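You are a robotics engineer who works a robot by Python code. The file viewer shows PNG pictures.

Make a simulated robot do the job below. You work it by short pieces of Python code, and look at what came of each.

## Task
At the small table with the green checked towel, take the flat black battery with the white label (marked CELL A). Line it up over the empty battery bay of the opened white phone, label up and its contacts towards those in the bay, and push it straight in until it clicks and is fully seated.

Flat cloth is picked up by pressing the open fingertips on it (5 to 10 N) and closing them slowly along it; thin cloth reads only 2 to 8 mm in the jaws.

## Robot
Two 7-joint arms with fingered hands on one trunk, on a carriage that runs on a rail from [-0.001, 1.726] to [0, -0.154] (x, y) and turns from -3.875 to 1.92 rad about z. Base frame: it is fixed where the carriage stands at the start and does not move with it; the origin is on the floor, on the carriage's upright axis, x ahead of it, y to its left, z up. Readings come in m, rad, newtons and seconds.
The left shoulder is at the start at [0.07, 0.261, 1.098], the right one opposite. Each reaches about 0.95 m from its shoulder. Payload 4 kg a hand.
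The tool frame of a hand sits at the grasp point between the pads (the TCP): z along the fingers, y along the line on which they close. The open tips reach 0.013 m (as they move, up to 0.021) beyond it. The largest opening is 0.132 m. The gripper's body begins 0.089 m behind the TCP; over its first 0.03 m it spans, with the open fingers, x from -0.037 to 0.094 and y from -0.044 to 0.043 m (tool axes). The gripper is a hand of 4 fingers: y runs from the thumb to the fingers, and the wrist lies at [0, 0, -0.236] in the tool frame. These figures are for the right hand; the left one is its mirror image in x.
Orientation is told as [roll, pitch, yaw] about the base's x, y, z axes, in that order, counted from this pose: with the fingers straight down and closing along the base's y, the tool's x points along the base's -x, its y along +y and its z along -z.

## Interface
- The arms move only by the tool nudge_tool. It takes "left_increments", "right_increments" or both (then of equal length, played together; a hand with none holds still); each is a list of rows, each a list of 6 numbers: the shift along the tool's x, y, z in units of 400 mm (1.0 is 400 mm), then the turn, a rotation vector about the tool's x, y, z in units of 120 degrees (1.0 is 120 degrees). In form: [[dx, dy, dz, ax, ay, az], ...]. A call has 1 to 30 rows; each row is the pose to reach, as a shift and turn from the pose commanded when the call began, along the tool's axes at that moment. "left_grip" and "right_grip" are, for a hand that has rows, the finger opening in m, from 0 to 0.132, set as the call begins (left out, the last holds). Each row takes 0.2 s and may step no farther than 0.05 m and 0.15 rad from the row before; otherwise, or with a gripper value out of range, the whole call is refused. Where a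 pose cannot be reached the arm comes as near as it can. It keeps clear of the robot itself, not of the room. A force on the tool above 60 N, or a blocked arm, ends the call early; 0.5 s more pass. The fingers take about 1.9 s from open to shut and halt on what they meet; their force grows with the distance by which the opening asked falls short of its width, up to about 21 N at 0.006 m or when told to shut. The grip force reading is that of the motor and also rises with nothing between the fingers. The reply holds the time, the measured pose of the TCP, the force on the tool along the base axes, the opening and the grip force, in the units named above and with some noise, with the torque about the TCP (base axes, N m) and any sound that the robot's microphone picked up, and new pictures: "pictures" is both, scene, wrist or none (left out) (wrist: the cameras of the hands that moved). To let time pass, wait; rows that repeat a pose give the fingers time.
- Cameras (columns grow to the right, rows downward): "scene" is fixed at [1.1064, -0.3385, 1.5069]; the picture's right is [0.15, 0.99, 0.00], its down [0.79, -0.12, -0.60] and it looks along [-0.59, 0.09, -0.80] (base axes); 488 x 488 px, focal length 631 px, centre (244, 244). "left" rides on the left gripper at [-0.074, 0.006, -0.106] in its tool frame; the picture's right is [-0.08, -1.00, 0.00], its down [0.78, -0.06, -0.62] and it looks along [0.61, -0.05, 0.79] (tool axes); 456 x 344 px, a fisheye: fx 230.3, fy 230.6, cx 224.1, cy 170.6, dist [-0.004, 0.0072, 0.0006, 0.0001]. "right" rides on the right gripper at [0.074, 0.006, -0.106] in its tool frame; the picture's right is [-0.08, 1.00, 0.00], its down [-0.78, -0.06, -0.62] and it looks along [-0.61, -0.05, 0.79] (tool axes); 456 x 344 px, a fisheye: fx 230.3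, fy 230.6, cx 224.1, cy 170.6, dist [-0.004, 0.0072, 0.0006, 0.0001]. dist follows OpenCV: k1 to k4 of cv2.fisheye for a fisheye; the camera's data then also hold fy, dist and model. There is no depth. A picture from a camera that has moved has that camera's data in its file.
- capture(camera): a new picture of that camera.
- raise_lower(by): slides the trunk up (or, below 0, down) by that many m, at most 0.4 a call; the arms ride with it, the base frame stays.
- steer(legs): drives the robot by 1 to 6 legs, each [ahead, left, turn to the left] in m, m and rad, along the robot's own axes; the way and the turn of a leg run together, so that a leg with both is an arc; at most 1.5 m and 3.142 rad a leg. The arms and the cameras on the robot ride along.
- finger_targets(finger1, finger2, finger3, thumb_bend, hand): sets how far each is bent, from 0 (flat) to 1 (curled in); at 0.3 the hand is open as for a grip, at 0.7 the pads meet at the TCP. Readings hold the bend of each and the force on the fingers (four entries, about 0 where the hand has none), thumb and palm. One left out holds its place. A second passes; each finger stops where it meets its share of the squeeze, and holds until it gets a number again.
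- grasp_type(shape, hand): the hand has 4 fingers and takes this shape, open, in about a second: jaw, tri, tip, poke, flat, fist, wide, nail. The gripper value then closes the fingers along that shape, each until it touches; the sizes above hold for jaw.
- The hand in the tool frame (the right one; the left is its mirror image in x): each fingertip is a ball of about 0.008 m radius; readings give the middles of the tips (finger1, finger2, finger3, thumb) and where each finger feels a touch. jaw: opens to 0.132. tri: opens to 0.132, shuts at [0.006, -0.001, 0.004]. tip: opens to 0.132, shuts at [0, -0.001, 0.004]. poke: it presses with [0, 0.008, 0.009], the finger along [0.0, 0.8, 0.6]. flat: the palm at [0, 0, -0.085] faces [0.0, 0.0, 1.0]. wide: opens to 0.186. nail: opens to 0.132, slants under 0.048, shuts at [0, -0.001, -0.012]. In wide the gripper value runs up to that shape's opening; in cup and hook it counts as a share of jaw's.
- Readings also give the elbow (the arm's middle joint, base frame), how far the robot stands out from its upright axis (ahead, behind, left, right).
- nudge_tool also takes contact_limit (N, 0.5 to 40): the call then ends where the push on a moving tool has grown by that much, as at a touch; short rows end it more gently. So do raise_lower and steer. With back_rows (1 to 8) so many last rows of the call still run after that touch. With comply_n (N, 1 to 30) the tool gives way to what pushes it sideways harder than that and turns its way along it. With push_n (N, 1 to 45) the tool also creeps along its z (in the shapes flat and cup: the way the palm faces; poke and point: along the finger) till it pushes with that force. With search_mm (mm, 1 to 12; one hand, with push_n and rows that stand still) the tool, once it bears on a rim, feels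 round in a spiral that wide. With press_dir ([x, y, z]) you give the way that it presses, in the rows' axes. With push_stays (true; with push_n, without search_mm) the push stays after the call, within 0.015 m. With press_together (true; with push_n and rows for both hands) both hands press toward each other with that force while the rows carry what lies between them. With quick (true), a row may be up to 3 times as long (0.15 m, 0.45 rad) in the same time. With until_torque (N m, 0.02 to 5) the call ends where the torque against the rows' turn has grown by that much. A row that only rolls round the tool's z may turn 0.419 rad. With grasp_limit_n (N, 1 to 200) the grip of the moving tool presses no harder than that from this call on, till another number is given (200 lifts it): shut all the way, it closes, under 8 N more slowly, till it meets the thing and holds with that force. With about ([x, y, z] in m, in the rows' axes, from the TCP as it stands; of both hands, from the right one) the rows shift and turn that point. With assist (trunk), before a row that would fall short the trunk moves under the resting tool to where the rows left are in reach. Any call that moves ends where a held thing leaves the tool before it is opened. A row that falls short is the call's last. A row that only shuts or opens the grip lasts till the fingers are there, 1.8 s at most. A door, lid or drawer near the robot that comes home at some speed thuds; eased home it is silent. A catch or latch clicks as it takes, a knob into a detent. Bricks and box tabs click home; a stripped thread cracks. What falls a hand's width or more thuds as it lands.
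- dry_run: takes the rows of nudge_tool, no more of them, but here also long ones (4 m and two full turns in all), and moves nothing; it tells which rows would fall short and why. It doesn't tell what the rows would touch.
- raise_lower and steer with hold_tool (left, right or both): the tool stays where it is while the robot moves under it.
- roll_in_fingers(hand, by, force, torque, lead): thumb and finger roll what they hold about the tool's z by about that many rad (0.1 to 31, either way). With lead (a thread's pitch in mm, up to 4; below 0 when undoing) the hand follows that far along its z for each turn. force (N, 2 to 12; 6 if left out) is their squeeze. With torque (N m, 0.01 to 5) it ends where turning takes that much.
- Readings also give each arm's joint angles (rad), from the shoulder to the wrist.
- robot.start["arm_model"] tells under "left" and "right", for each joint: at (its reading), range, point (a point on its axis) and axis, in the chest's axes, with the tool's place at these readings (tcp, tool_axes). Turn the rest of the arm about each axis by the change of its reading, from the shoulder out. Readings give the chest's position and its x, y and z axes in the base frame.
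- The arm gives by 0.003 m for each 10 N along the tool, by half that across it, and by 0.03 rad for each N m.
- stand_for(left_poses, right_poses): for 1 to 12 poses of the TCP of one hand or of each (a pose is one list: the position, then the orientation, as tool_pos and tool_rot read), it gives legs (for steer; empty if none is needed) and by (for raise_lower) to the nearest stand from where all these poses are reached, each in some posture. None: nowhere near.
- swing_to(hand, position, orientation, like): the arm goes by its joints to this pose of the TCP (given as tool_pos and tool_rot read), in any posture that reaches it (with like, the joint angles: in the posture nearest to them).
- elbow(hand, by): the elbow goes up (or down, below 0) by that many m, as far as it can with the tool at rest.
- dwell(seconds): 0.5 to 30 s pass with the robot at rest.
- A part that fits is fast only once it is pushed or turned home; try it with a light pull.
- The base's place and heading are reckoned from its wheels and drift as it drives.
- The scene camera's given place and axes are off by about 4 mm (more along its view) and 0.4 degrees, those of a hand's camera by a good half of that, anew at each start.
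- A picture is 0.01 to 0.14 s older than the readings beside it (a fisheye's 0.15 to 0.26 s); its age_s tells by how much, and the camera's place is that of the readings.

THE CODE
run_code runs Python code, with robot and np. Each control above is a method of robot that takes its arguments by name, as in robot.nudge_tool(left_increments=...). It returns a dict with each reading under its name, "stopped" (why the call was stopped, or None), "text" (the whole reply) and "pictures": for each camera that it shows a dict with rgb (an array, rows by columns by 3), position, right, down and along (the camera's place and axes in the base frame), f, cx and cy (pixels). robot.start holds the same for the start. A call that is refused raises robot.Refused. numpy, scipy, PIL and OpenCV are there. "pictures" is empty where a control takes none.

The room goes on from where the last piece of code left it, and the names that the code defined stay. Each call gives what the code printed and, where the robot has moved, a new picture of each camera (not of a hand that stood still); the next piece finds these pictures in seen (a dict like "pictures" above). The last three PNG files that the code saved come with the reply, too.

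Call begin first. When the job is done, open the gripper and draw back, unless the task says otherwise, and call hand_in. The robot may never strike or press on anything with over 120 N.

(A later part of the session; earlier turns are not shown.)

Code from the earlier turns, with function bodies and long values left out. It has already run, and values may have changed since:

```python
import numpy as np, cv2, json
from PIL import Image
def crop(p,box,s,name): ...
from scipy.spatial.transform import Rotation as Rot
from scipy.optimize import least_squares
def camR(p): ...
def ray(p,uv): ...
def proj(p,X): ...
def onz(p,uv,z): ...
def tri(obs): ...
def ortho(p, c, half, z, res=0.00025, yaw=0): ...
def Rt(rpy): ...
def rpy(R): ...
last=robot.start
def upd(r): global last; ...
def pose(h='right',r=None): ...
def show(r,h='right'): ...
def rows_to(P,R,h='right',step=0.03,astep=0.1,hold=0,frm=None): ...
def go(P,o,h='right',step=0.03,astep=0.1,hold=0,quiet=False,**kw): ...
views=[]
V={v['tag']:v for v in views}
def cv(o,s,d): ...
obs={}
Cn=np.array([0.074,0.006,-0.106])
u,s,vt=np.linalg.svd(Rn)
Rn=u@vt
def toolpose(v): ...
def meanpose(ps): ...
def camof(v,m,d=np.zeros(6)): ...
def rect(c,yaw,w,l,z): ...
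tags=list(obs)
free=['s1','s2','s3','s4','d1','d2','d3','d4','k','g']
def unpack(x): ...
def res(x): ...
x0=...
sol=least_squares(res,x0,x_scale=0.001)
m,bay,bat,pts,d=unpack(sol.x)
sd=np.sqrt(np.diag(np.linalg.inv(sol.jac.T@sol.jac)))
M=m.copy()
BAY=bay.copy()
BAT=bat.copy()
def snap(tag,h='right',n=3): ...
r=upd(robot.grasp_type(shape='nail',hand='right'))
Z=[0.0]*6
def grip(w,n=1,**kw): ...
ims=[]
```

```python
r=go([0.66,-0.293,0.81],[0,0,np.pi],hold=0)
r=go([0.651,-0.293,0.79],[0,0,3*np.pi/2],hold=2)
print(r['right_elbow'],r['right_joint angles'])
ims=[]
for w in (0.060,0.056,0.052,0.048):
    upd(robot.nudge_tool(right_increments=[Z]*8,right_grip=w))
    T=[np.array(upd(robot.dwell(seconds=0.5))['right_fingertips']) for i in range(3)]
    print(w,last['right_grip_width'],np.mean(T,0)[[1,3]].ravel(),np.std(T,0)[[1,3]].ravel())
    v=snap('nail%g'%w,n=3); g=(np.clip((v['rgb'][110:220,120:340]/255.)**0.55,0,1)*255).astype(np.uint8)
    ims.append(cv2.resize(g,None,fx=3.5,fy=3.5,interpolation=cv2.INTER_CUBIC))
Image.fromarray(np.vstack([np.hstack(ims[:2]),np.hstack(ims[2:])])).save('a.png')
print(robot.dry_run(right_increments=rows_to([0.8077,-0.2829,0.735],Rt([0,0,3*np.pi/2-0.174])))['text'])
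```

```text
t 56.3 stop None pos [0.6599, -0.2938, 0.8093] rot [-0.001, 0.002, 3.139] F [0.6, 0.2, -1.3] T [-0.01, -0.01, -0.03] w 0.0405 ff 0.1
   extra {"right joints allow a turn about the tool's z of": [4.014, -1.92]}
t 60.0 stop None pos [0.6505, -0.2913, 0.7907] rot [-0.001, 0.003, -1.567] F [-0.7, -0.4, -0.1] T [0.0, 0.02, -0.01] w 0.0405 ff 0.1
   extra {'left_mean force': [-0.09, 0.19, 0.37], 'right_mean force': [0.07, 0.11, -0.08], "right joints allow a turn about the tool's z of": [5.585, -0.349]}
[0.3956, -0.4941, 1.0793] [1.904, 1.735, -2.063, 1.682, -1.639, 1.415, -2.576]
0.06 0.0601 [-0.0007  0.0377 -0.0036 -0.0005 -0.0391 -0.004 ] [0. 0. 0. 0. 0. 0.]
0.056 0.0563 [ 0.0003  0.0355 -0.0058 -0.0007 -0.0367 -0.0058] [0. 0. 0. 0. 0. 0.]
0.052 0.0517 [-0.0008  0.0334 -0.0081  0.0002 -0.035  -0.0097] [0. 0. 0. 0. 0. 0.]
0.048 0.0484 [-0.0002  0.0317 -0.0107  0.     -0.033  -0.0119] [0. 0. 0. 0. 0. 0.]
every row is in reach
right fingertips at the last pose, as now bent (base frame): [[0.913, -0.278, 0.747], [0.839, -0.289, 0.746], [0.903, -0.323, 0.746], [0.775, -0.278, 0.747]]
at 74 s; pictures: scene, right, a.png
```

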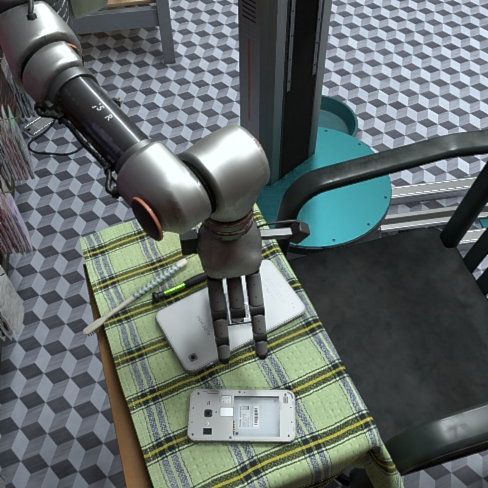

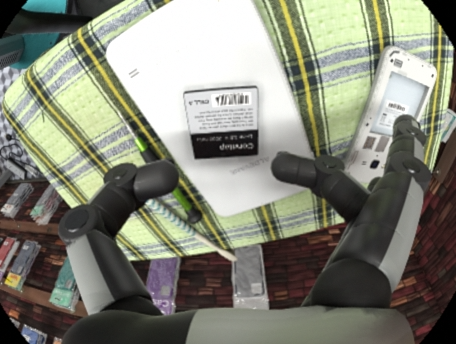

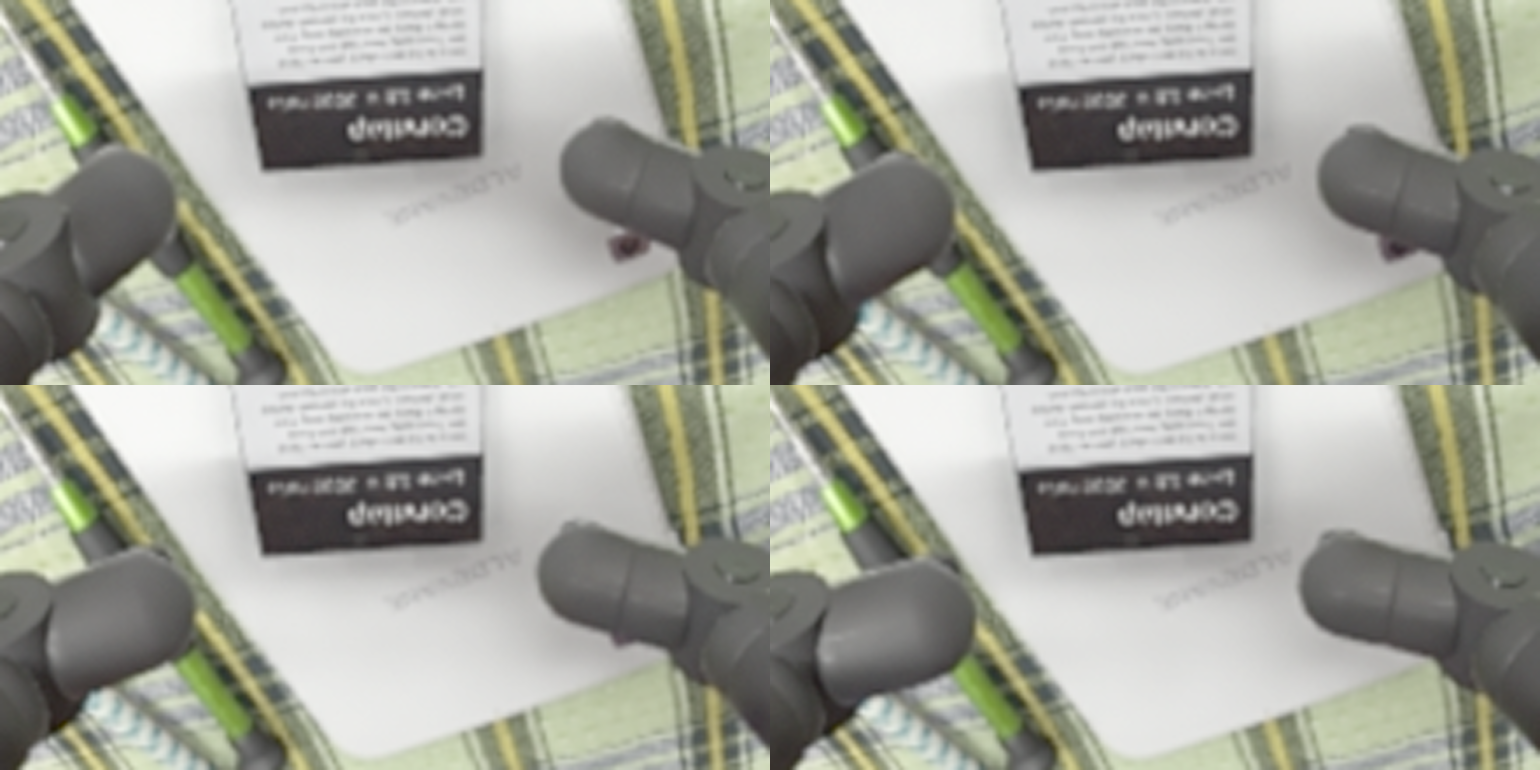

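```python
def gocheck(*a,**k):
    r=go(*a,**k)
    if any('out of reach' in x for x in r) or r['stopped']: raise Exception('short/stopped')
    return r
def overlay(v,box,s,polys=[],tips=True,name='a.png',gamma=0.7):
    g=(np.clip((v['rgb']/255.)**gamma,0,1)*255).astype(np.uint8)
    im=np.array(Image.fromarray(g).crop(box).resize((int((box[2]-box[0])*s),int((box[3]-box[1])*s)),Image.BICUBIC))
    f=lambda X:(proj(v,X)-box[:2])*s
    for P,c in polys:
        P=np.array(P); pts=np.concatenate([np.linspace(P[i],P[(i+1)%len(P)],12) for i in range(len(P))])
        for q in f(pts): cv2.circle(im,tuple(int(round(a)) for a in q),1,c,-1)
    if tips:
        P,R=v['tp']
        for t in np.array(last['right_fingertips'])[[1,3]]:
            C=P+R@t; n=C-v['position']; n/=np.linalg.norm(n); a=np.cross(n,[0,0,1]);a/=np.linalg.norm(a);b=np.cross(n,a)
            for q in f([C+0.008*(np.cos(u)*a+np.sin(u)*b) for u in np.linspace(0,6.28,24)]): cv2.circle(im,tuple(int(round(a)) for a in q),1,(0,255,255),-1)
    if name: Image.fromarray(im).save(name)
    return im
print([p[0] for p in v['all']])
upd(robot.nudge_tool(right_increments=[Z]*3,right_grip=0.056))
Y=3*np.pi/2
r=gocheck([0.6516,-0.293,0.762],[0,0,Y],step=0.01,hold=3)
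v=snap('pre1')
overlay(v,(130,60,330,220),6,[(rect(BAT[:2],*BAT[2:6]),(255,0,0))]);print(v['tp'][0])
```

```text
[array([ 0.6512, -0.2911,  0.7893]), array([ 0.6512, -0.2911,  0.7893]), array([ 0.6512, -0.2911,  0.7893])]
t 76.1 stop None pos [0.6504, -0.2952, 0.7612] rot [-0.002, 0.006, -1.57] F [-0.7, 0.3, -0.4] T [-0.02, 0.01, 0.0] w 0.0555 ff 0.1
   extra {'left_mean force': [-0.24, 0.09, -0.1], 'right_mean force': [0.45, 0.12, -0.2], "right joints allow a turn about the tool's z of": [5.585, -0.349]}
[ 0.6511 -0.2927  0.7609]
at 76 s; pictures: scene, right, a.png
```

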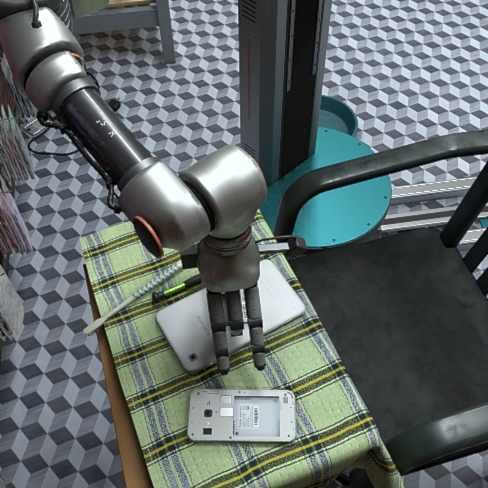

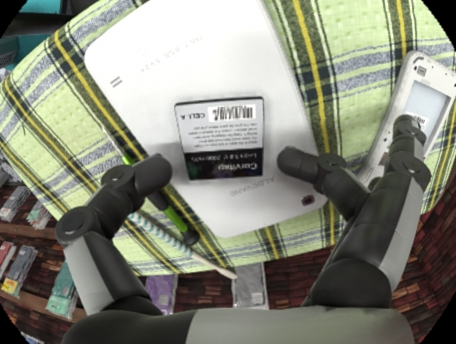

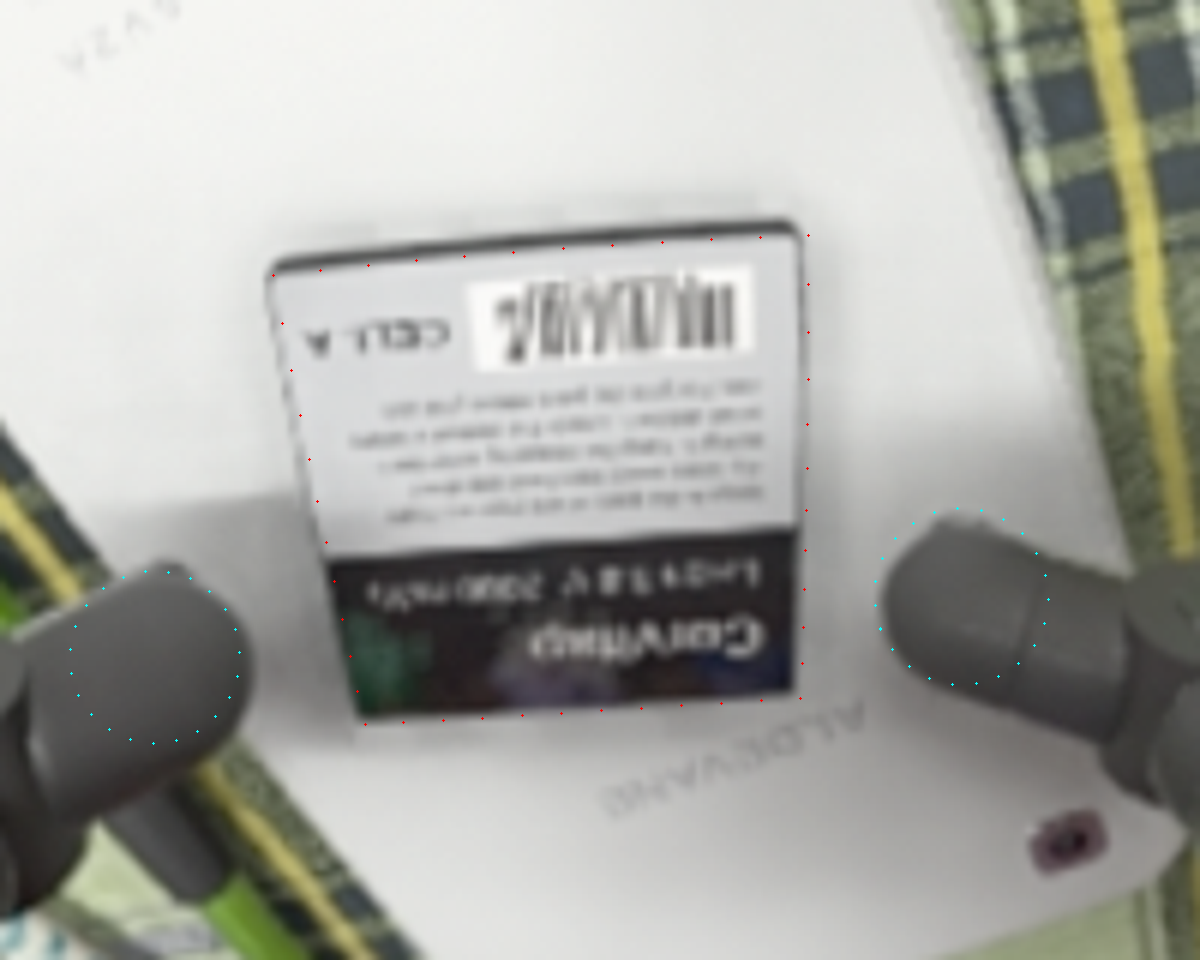

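```python
def rel(d=(0,0,0),a=(0,0,0),n=1,hold=0,quiet=False,**kw):
    d=np.array(d,float)/0.4; a=np.array(a,float)/np.radians(120)
    rows=[[float(x) for x in np.concatenate([d,a])*k/n] for k in range(1,n+1)]; rows+= [rows[-1]]*hold
    r=upd(robot.nudge_tool(right_increments=rows,**kw))
    if not quiet: showr(r)
    return r
def showr(r):
    print('t',r['t'],'stop',r['stopped'],'pos',r['right_tool_pos'],'rot',r['right_tool_rot'],'F',r['right_wrist_force'],'Fm',r.get('right_mean force'),'T',r['right_wrist_torque'],'w',r['right_grip_width'],'ff',r['right_finger_force'])
    print('   tips',r['right_fingertips'][1],r['right_fingertips'][3],r['right_finger forces'])
    known=set(robot.start.keys())|{'left_mean force','right_mean force',"right joints allow a turn about the tool's z of"}
    ex={k:v for k,v in r.items() if k not in known}
    if ex: print('   extra',ex)
r=rel((0,-0.0006,0.008),n=2,right_grip=0.053)
r=rel((0,0,0.014),n=14,contact_limit=2.5)
r=upd(robot.dwell(seconds=0.5)); showr(r)
v=snap('pre2')
overlay(v,(130,60,330,220),6,[(rect(BAT[:2],*BAT[2:6]),(255,0,0))]);print(v['tp'][0])
```

```text
t 77.0 stop None pos [0.6511, -0.2936, 0.7544] rot [-0.004, 0.004, -1.57] F [-0.1, 0.2, 0.0] Fm None T [-0.02, 0.0, 0.0] w 0.0414 ff 0.0
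   tips [-0.0003, 0.0272, -0.0076] [-0.0011, -0.0312, -0.01] [0.0, 0.0, 0.0, 0.0, 0.0, 0.0]
t 80.5 stop stopped in row 14 (right hand): the force on the tool changed by as much as was asked; the commanded pose now lies on the row's line, as far along as the tool got pos [0.6507, -0.2944, 0.7425] rot [-0.004, 0.004, -1.57] F [1.3, 0.2, 1.7] Fm None T [0.0, 0.02, -0.02] w 0.0527 ff 0.0
   tips [0.0005, 0.0344, -0.0082] [0.0001, -0.0354, -0.009] [0.0, 0.0, 0.1, 0.0, 0.8, 0.0]
   extra {'right_touch': [None, None, None, [-0.0033, -0.0315, 0.0019]], 'stopped in row 14 (right hand)': "the force on the tool changed by as much as was asked; the commanded pose now lies on the row's line, as far along as the tool got"}
t 81.0 stop None pos [0.6507, -0.2944, 0.7426] rot [-0.004, 0.004, -1.57] F [0.3, 0.5, 0.8] Fm [0.11, 0.02, 0.49] T [0.05, 0.03, 0.0] w 0.0527 ff 0.2
   tips [0.0005, 0.0344, -0.0082] [0.0001, -0.0354, -0.009] [0.0, 0.1, 0.0, 0.0, 0.8, 0.0]
   extra {'right_touch': [None, None, None, [-0.003, -0.0319, 0.002]]}
[ 0.6508 -0.2936  0.7414]
at 81 s; pictures: scene, right, a.png
```

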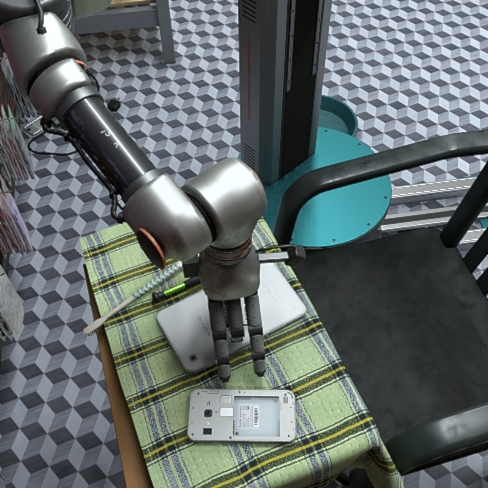

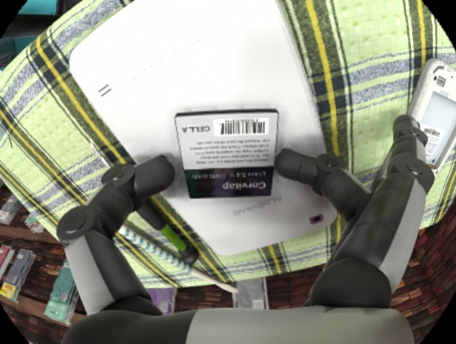

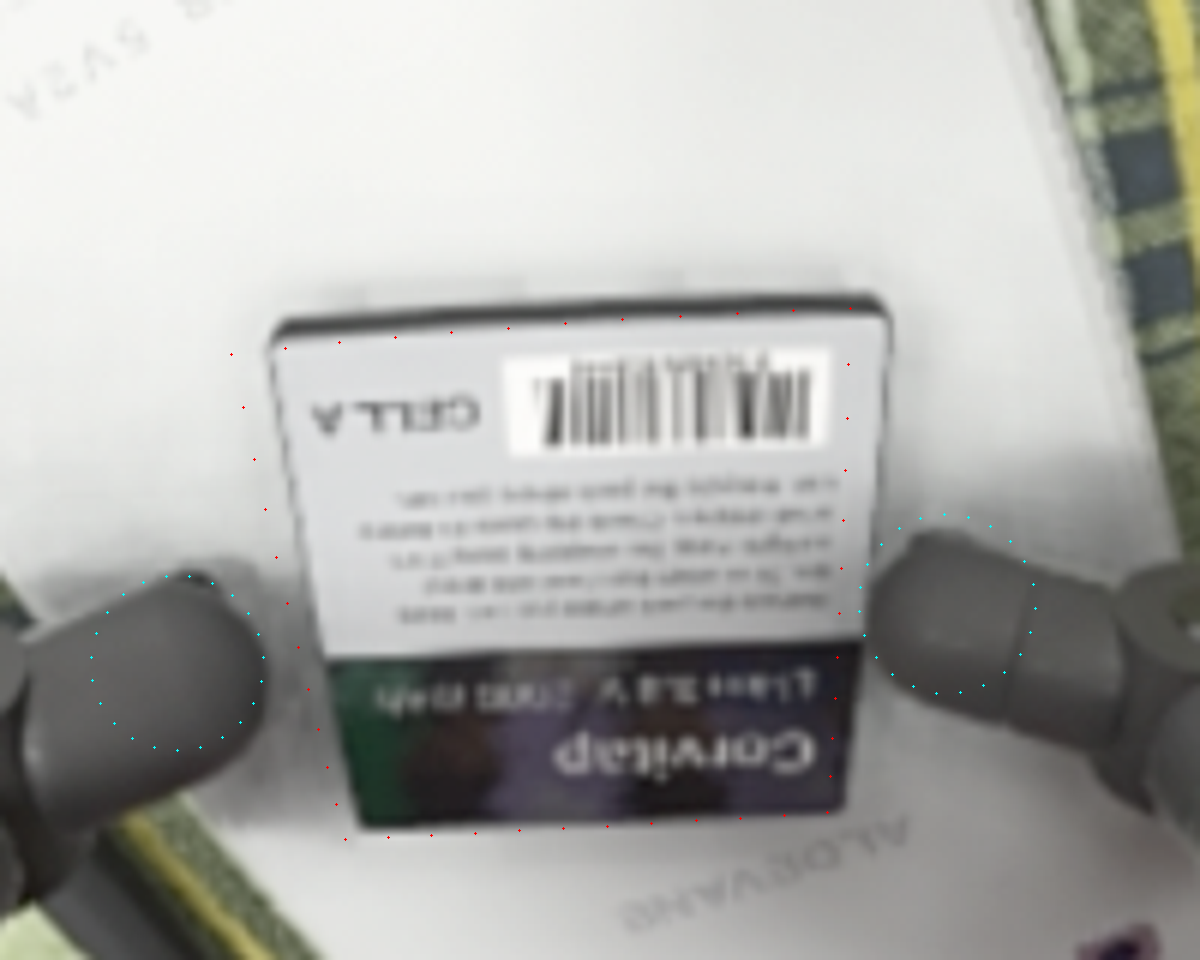

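```python
r=rel((0,0.002,-0.0005),n=2,hold=1)
r=rel(n=8,right_grip=0.0492,push_n=3)
r=rel(n=6,push_n=3)
v=snap('pre3')
overlay(v,(130,60,330,220),6,[(rect(BAT[:2],*BAT[2:6]),(255,0,0))]);print(v['tp'][0])
```

```text
t 81.7 stop None pos [0.6518, -0.2936, 0.7435] rot [-0.004, 0.006, -1.57] F [0.3, -0.1, 0.0] Fm None T [0.02, 0.0, 0.03] w 0.0527 ff 0.0
   tips [0.0005, 0.0344, -0.0082] [0.0001, -0.0354, -0.009] [0.1, 0.0, 0.0, 0.0, 0.4, 0.1]
   extra {'right_touch': [None, None, None, [-0.0065, -0.0322, 0.0021]]}
t 83.5 stop None pos [0.6525, -0.2936, 0.7383] rot [-0.002, 0.004, -1.57] F [0.4, -1.0, 4.7] Fm [0.21, -0.09, 1.23] T [0.0, -0.03, -0.03] w 0.0491 ff 0.1
   tips [0.0007, 0.0329, -0.01] [-0.0006, -0.0343, -0.0119] [0.0, 2.5, 0.0, 0.0, 1.9, 0.0]
   extra {'right_touch': [None, [-0.0006, 0.0289, -0.0023], None, [-0.0019, -0.029, -0.0031]]}
t 85.2 stop None pos [0.6528, -0.2934, 0.7386] rot [0.004, 0.0, -1.571] F [-0.2, 0.3, 2.4] Fm [0.33, -0.36, 3.21] T [0.02, -0.06, 0.0] w 0.0494 ff 0.0
   tips [-0.0001, 0.0315, -0.0098] [-0.0006, -0.0343, -0.0119] [0.0, 2.5, 0.0, 0.0, 0.0, 0.0]
   extra {'right_touch': [None, [0.0006, 0.0285, -0.002], None, None]}
[ 0.654  -0.2934  0.7376]
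at 85 s; pictures: scene, right, a.png
```

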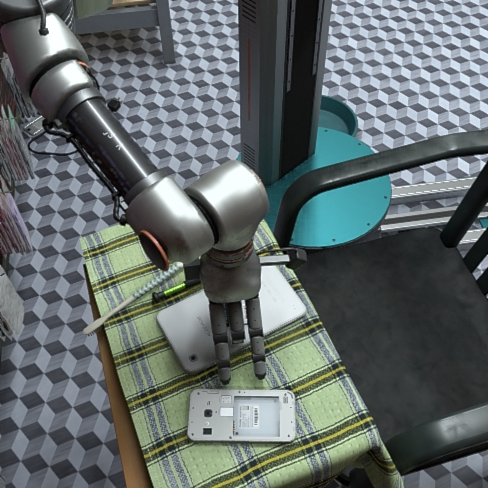

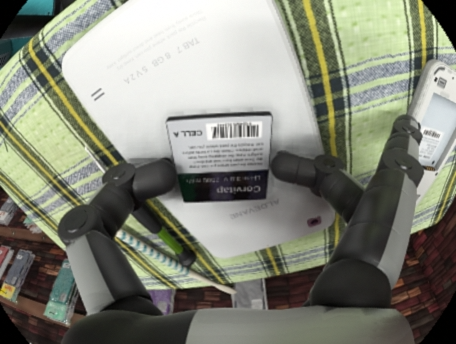

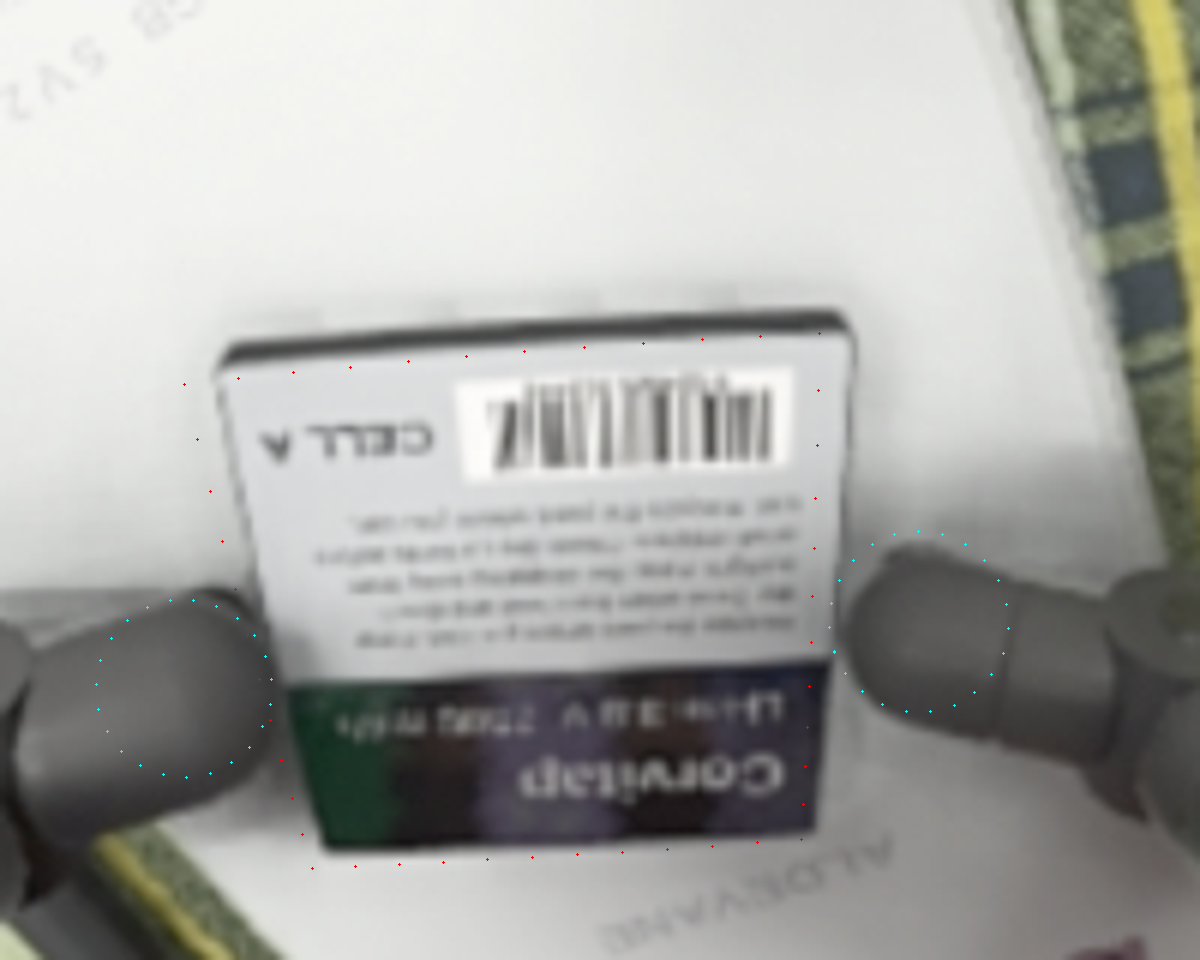

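```python
r=rel(n=8,right_grip=0.0,push_n=3,grasp_limit_n=5)
r=upd(robot.dwell(seconds=1.0)); showr(r)
v=snap('grip1')
overlay(v,(130,60,330,220),5,name='a.png');print(v['tp'][0])
r=rel((0,0,-0.005),n=5,hold=2)
v=snap('grip2')
overlay(v,(130,60,330,220),5,name='b.png');print(v['tp'][0])
```

```text
t 87.0 stop None pos [0.6525, -0.2936, 0.7382] rot [0.004, 0.0, -1.569] F [-0.4, -0.2, 3.2] Fm [0.28, -0.05, 2.62] T [-0.01, -0.08, 0.01] w 0.0424 ff 5.2
   tips [-0.0003, 0.0306, -0.0117] [0.0002, -0.0317, -0.013] [0.0, 4.9, 0.1, 0.0, 5.4, 0.0]
   extra {'right_touch': [None, [0.0, 0.0254, -0.0055], None, [-0.0025, -0.0265, -0.0049]]}
t 88.0 stop None pos [0.6525, -0.2936, 0.7382] rot [0.004, 0.0, -1.569] F [-0.3, -0.1, 3.7] Fm [-0.5, -0.05, 3.35] T [0.04, -0.1, 0.01] w 0.0424 ff 4.6
   tips [-0.0003, 0.0306, -0.0117] [0.0002, -0.0317, -0.013] [0.0, 5.0, 0.1, 0.1, 5.5, 0.1]
   extra {'right_touch': [None, [0.0002, 0.0255, -0.0055], None, [-0.0023, -0.026, -0.0054]]}
[ 0.6537 -0.2935  0.7373]
t 89.5 stop None pos [0.6525, -0.2927, 0.743] rot [0.002, 0.0, -1.569] F [0.3, 0.0, 0.0] Fm [-0.25, -0.13, -0.5] T [0.0, 0.01, -0.03] w 0.0418 ff 4.7
   tips [0.0006, 0.0304, -0.0099] [0.0008, -0.0307, -0.0122] [0.0, 4.4, 0.0, 0.0, 4.2, 0.0]
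   extra {'right_touch': [None, [0.0023, 0.0261, -0.0031], None, [-0.003, -0.0246, -0.0036]]}
[ 0.652  -0.293   0.7421]
at 90 s; pictures: scene, right, a.png, b.png
```

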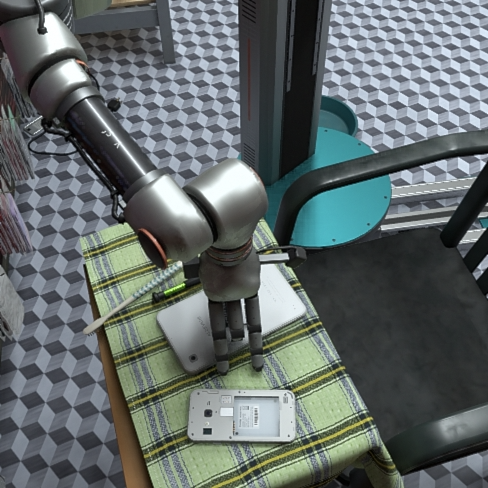

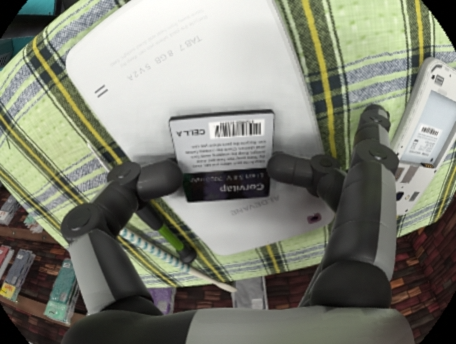

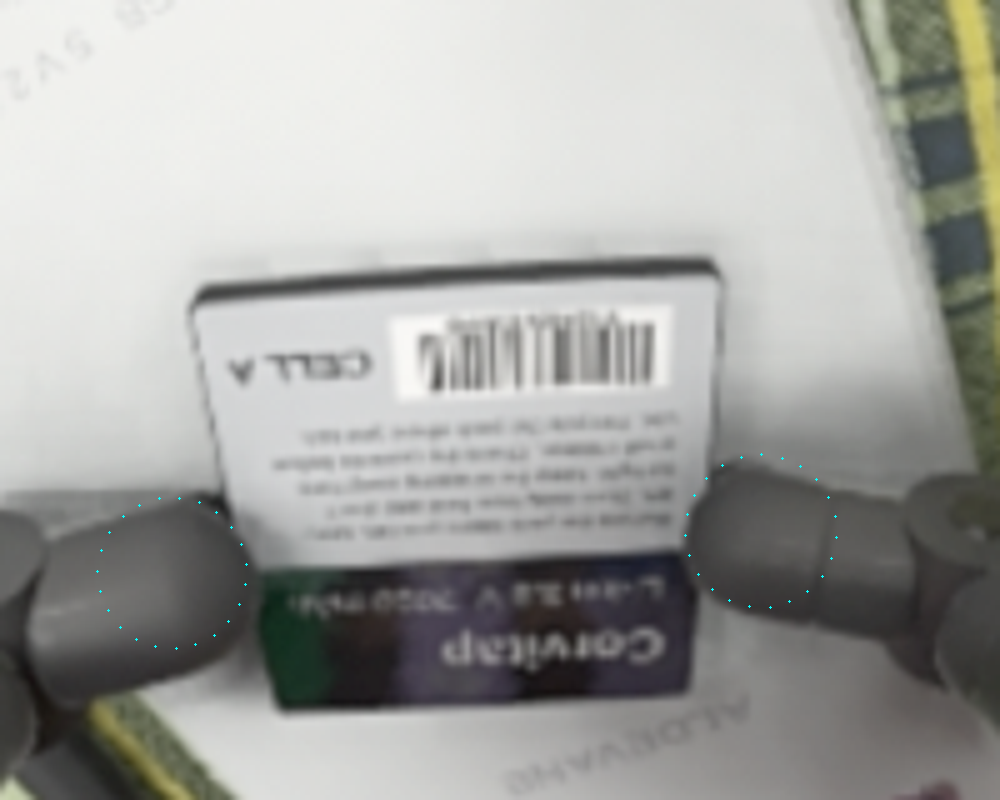

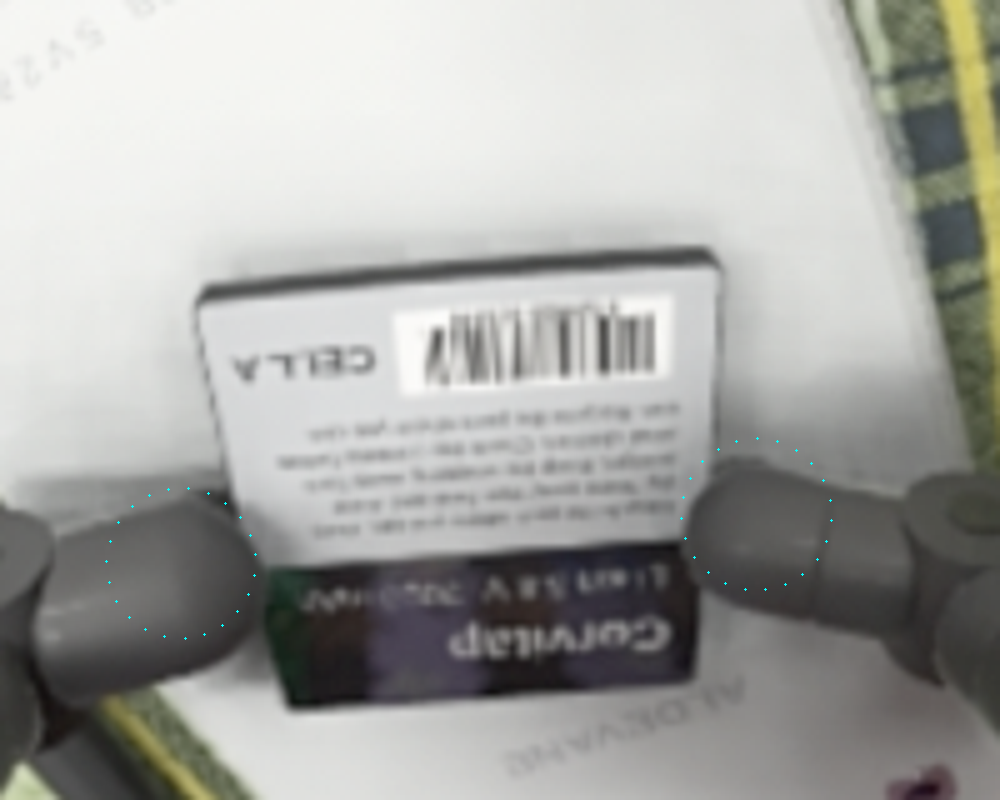

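```python
print(last['right_fingertips'])
r=rel((0,0,-0.012),n=4,hold=2)
v=snap('grip3')
overlay(v,(130,60,330,220),5,name='a.png');print(v['tp'][0])
r=upd(robot.dwell(seconds=2.0)); showr(r); print(last['right_fingertips'])
v=snap('grip4')
overlay(v,(130,60,330,220),5,name='b.png');print(v['tp'][0])
```

```text
[[0.0223, 0.0868, 0.0001], [0.0006, 0.0304, -0.0099], [-0.0233, 0.0844, 0.001], [0.0008, -0.0307, -0.0122]]
t 90.8 stop None pos [0.6518, -0.2935, 0.7539] rot [0.002, 0.0, -1.569] F [-0.2, 0.6, 0.3] Fm [-0.11, 0.04, -0.17] T [0.0, -0.01, -0.01] w 0.0418 ff 4.5
   tips [0.0006, 0.0304, -0.0099] [0.0008, -0.0307, -0.0122] [0.0, 4.2, 0.0, 0.0, 4.1, 0.0]
   extra {'right_touch': [None, [0.0011, 0.0258, -0.003], None, [-0.0034, -0.0247, -0.0043]]}
[ 0.6512 -0.2936  0.7538]
t 92.8 stop None pos [0.6518, -0.2935, 0.7538] rot [0.002, 0.0, -1.569] F [-0.5, 0.3, -0.8] Fm [0.12, -0.09, -0.35] T [0.02, 0.0, 0.01] w 0.0418 ff 5.2
   tips [0.0006, 0.0304, -0.0099] [0.0008, -0.0307, -0.0122] [0.0, 4.3, 0.0, 0.0, 4.0, 0.1]
   extra {'right_touch': [None, [0.0026, 0.0261, -0.0019], None, [-0.0021, -0.0249, -0.0044]]}
[[0.0223, 0.0868, 0.0001], [0.0006, 0.0304, -0.0099], [-0.0233, 0.0844, 0.001], [0.0008, -0.0307, -0.0122]]
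[ 0.6512 -0.2937  0.7537]
at 93 s; pictures: scene, right, a.png, b.png
```

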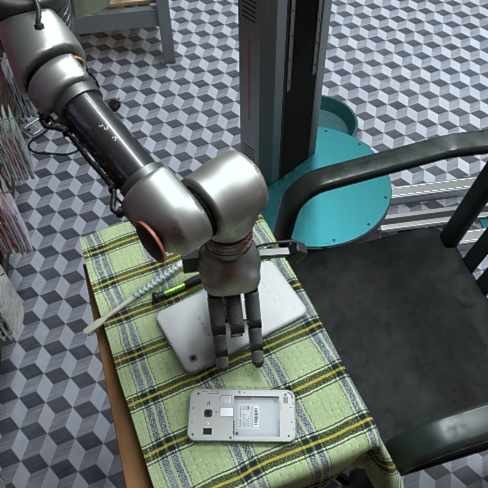

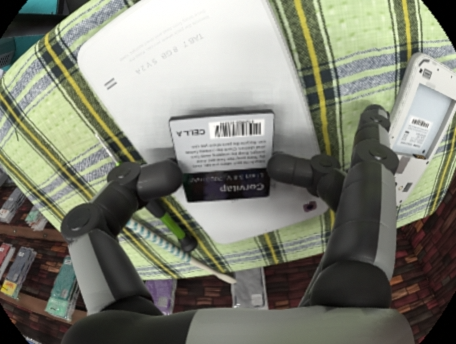

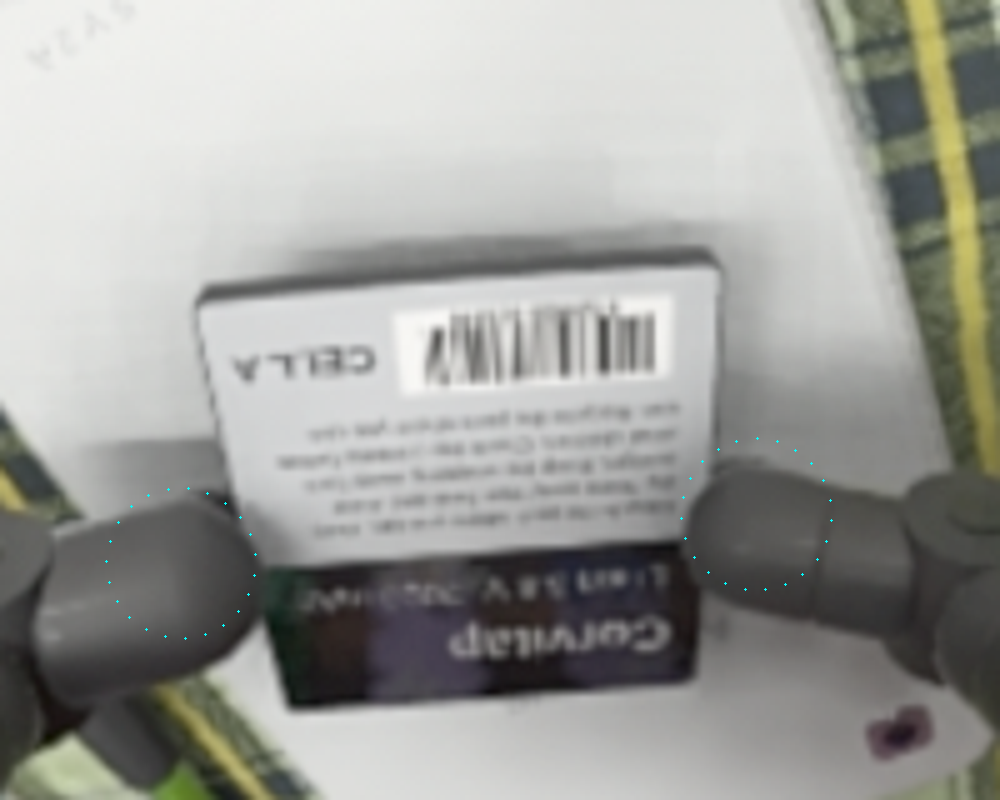

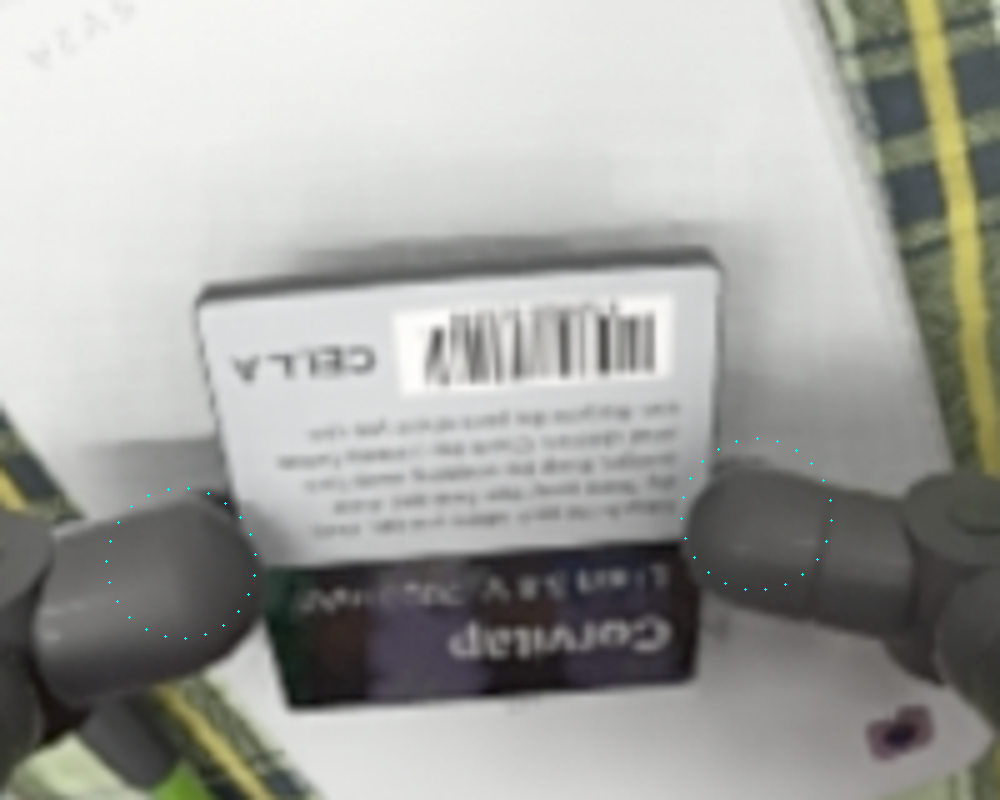

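```python
def ortho(p,c,half,z,res=0.00025,yaw=0):
    n=int(round(2*half/res)); a=(np.arange(n)-n/2+0.5)*res
    U,W=np.meshgrid(a,a); ex=np.array([np.cos(yaw),np.sin(yaw)]); ey=np.array([-np.sin(yaw),np.cos(yaw)])
    X=np.stack([c[0]-W*ex[0]-U*ey[0],c[1]-W*ex[1]-U*ey[1],np.full_like(U,z)],-1)
    uv=(proj(p,X)-0.5).astype(np.float32)
    return cv2.remap(p['rgb'],uv[...,0],uv[...,1],cv2.INTER_CUBIC)
Q={t:camof(V[t],M,dd) for t,dd in zip(tags,d)}
def ncc(a,b):
    f=lambda a:(lambda g:g-cv2.GaussianBlur(g,(0,0),10))(a.astype(np.float32).mean(2))
    a=f(a);b=f(b); return (a*b).sum()/np.sqrt((a*a).sum()*(b*b).sum())
for c in [(0.875,-0.30),(0.885,-0.27),(0.75,-0.24),(0.82,-0.205)]:
    zs=np.arange(0.722,0.742,0.0005)
    s=[ncc(ortho(Q['bay90'],c,0.014,z,0.0005),ortho(Q['bay-90'],c,0.014,z,0.0005)) for z in zs]
    print(c,zs[np.argmax(s)],max(s))
Image.fromarray(np.hstack([V['pre3']['rgb'],V['grip1']['rgb'],V['grip2']['rgb']])).save('a.png')
Image.fromarray(ortho(Q['bay-90'],(0.83,-0.283),0.125,0.732)).save('b.png')
```

```text
(0.875, -0.3) 0.7349999999999985 0.916808
(0.885, -0.27) 0.722 0.21434854
(0.75, -0.24) 0.7334999999999987 0.734267
(0.82, -0.205) 0.7334999999999987 0.84874934
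at 93 s; pictures: a.png, b.png
```

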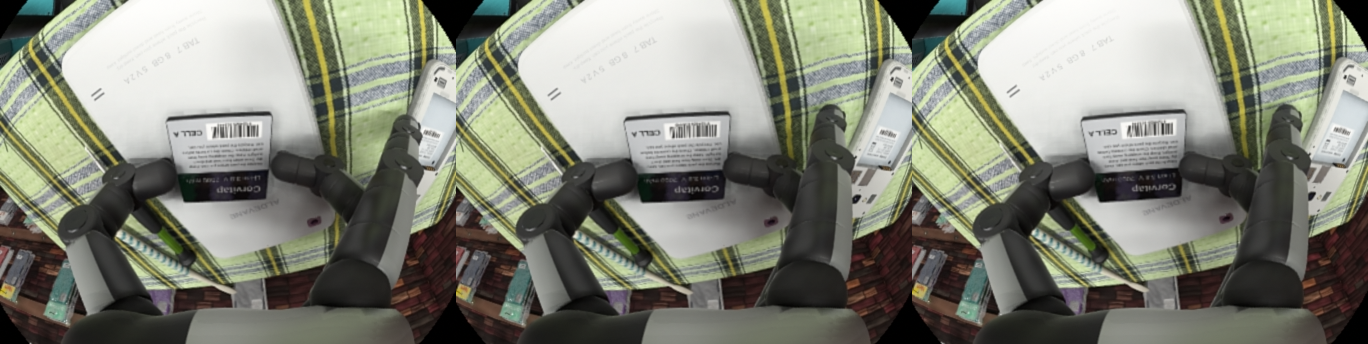

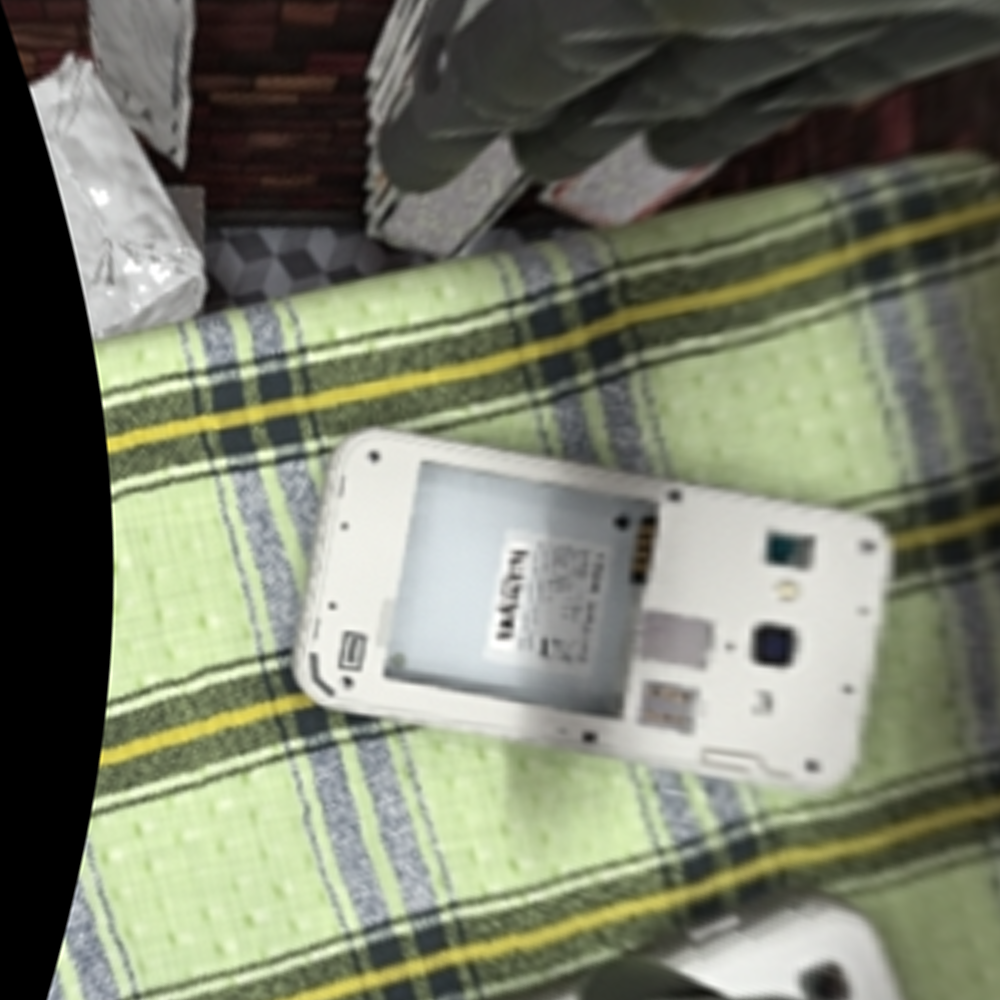

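```python
print(last['right_bend'])
r=rel((0,0,0.008),n=4,hold=1)
r=upd(robot.finger_targets(finger1=0.0,finger3=0.0,hand='right')); showr(r); print(r['right_fingertips'],r['right_bend'])
r=upd(robot.dwell(seconds=1.0)); showr(r)
v=snap('grip5')
overlay(v,(130,60,330,220),5,name='a.png');print(v['tp'][0])
```

```text
[0.15, 0.6, 0.19, 0.42]
t 93.9 stop None pos [0.652, -0.2939, 0.7451] rot [0.0, -0.001, -1.568] F [-0.3, 0.3, -0.2] Fm None T [0.01, -0.03, -0.02] w 0.0418 ff 5.4
   tips [0.0006, 0.0304, -0.0099] [0.0008, -0.0307, -0.0122] [0.0, 4.4, 0.1, 0.0, 4.2, 0.1]
   extra {'right_touch': [None, [0.0023, 0.0265, -0.0031], None, [-0.0035, -0.0246, -0.0046]]}
t 94.8 stop None pos [0.652, -0.2938, 0.7452] rot [0.001, -0.001, -1.568] F [-0.8, -1.2, -0.5] Fm [0.13, 0.11, -0.38] T [-0.01, -0.02, -0.01] w 0.1085 ff 4.4
   tips [0.0006, 0.0304, -0.0099] [0.0008, -0.0307, -0.0122] [0.0, 4.9, 0.1, 0.0, 4.7, 0.0]
   extra {'right_touch': [None, [0.0018, 0.026, -0.0035], None, [-0.0028, -0.025, -0.0037]]}
[[0.0226, 0.0905, -0.0016], [0.0006, 0.0304, -0.0099], [-0.0237, 0.0899, -0.0018], [0.0008, -0.0307, -0.0122]] [0.15, 0.6, 0.13, 0.42]
t 95.8 stop None pos [0.652, -0.2938, 0.7452] rot [0.001, -0.001, -1.568] F [0.0, 0.8, -0.6] Fm [0.11, 0.21, -0.54] T [-0.02, 0.0, 0.03] w 0.1088 ff 4.7
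   tips [0.0006, 0.0304, -0.0099] [0.0008, -0.0307, -0.0122] [0.1, 4.9, 0.0, 0.0, 4.6, 0.1]
   extra {'right_touch': [None, [0.0021, 0.0257, -0.0031], None, [-0.0029, -0.025, -0.0038]]}
[ 0.6519 -0.2954  0.7473]
at 96 s; pictures: scene, right, a.png
```

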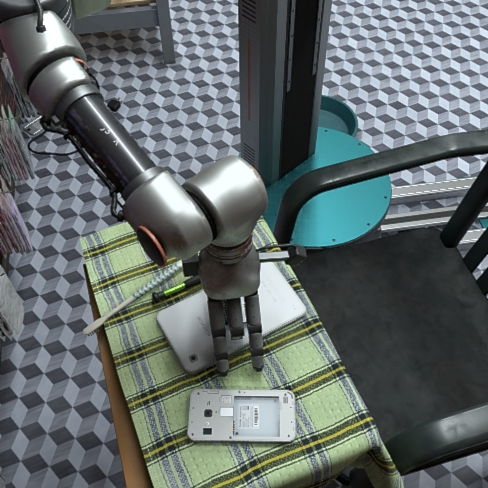

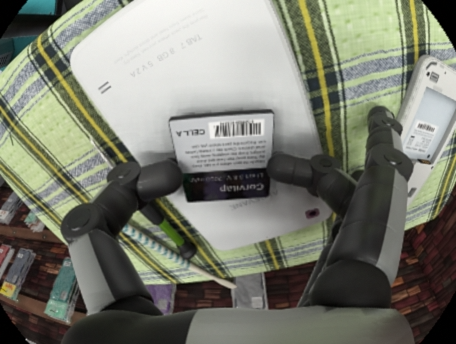

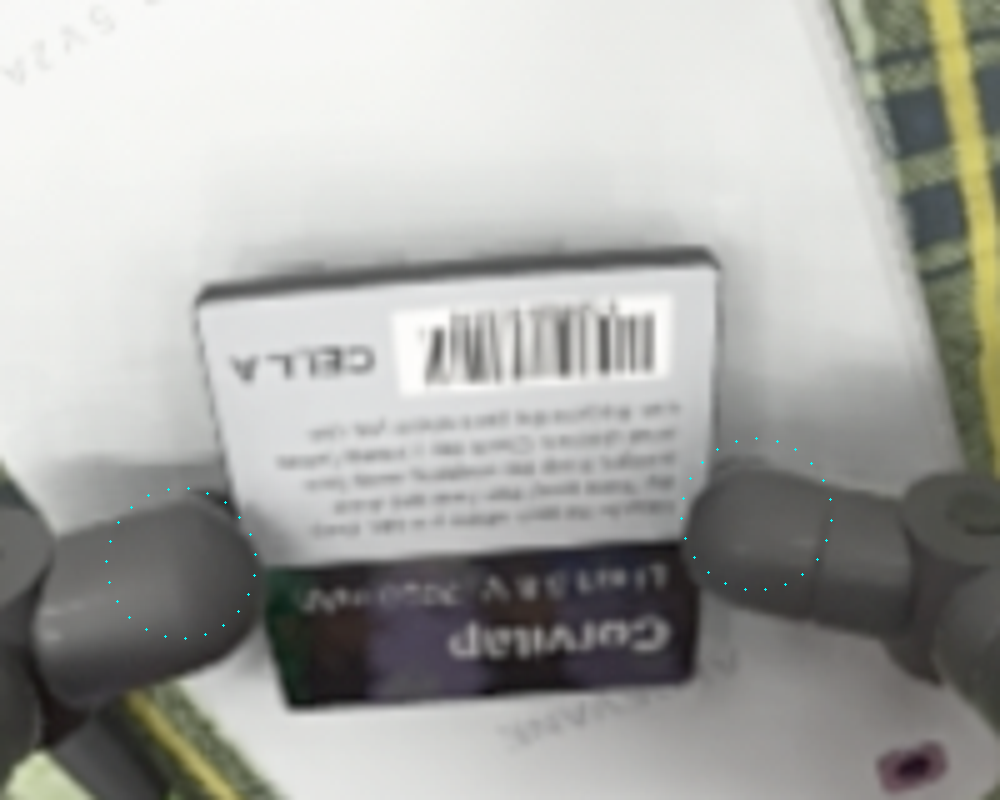

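```python
def toolcam(v):
    q=dict(v); Rc=Rot.from_rotvec(M[3:]).as_matrix()@Rn
    q['position']=Cn+M[:3]; q['right'],q['down'],q['along']=Rc.T; return q
def fitpose(q,P3,uv,x0,w=(0.05,0.05,0.05,0.3,0.3,0.3)):
    f=lambda x:np.concatenate([((proj(q,Rot.from_rotvec(x[3:]).apply(P3)+x[:3])-uv)/0.3).ravel(),(x-x0)/w])
    s=least_squares(f,x0,x_scale=0.001); return s.x,s.fun[:-6].reshape(-1,2)*0.3
W,L=0.050,0.0551
# battery frame = tool axes; order: near-left, near-right, far-right, far-left
BP=np.array([[L/2,-W/2,0],[L/2,W/2,0],[-L/2,W/2,0],[-L/2,-W/2,0]])
for nm,c in dict(grip5=[(194,305),(721,265),(696,678),(287,712)],grip1=[(190,305),(721,275),(692,692),(279,714)]).items():
    print(nm,*fitpose(toolcam(v),BP,np.array(c)/5+(130,60),np.array([0,0,-0.008,0,0,0.])))
r=rel((0,0,-0.02),n=4)
Yb=Y+BAY[2]
r=gocheck([0.8077,-0.2829,0.765],[0,0,Yb],step=0.012,hold=3)
showr(r)
v=snap('over1')
overlay(v,(110,30,350,270),4.5,[(rect(BAY[:2],*BAY[2:6]),(255,0,0))],name='a.png');print(v['tp'][0])
```

```text
grip5 [ 0.0008  0.0009 -0.0075  0.0376  0.0154  0.0106] [[-0.0465  0.1916]
 [ 0.1703 -0.3175]
 [-0.4062  0.2757]
 [ 0.2735 -0.1402]]
grip1 [ 0.0008  0.0003 -0.0086  0.0079  0.0094  0.02  ] [[-0.103   0.1138]
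 [ 0.1917 -0.2574]
 [-0.4746  0.2266]
 [ 0.3795 -0.0712]]
t 96.9 stop None pos [0.6528, -0.2938, 0.7658] rot [0.001, -0.001, -1.568] F [0.0, 0.1, 0.1] Fm None T [-0.01, -0.01, -0.01] w 0.1088 ff 4.9
   tips [0.0006, 0.0304, -0.0099] [0.0008, -0.0307, -0.0122] [0.0, 4.9, 0.0, 0.0, 4.6, 0.0]
   extra {'right_touch': [None, [0.0019, 0.0263, -0.003], None, [-0.0034, -0.0247, -0.0043]]}
t 100.2 stop None pos [0.8081, -0.2831, 0.7652] rot [0.002, 0.002, -1.741] F [-0.3, 0.9, -0.7] T [0.01, -0.02, -0.01] w 0.1088 ff 4.8
   extra {'left_mean force': [0.15, 0.01, 0.15], 'right_mean force': [0.27, -0.01, -0.7], 'right_touch': [None, [0.0013, 0.0261, -0.0034], None, [-0.002, -0.0242, -0.0042]], "right joints allow a turn about the tool's z of": [5.76, -0.175]}
t 100.2 stop None pos [0.8081, -0.2831, 0.7652] rot [0.002, 0.002, -1.741] F [-0.3, 0.9, -0.7] Fm [0.27, -0.01, -0.7] T [0.01, -0.02, -0.01] w 0.1088 ff 4.8
   tips [0.0006, 0.0304, -0.0099] [0.0008, -0.0307, -0.0122] [0.0, 4.8, 0.0, 0.0, 4.7, 0.0]
   extra {'right_touch': [None, [0.0013, 0.0261, -0.0034], None, [-0.002, -0.0242, -0.0042]]}
[ 0.8092 -0.2833  0.7642]
at 100 s; pictures: scene, right, a.png
```

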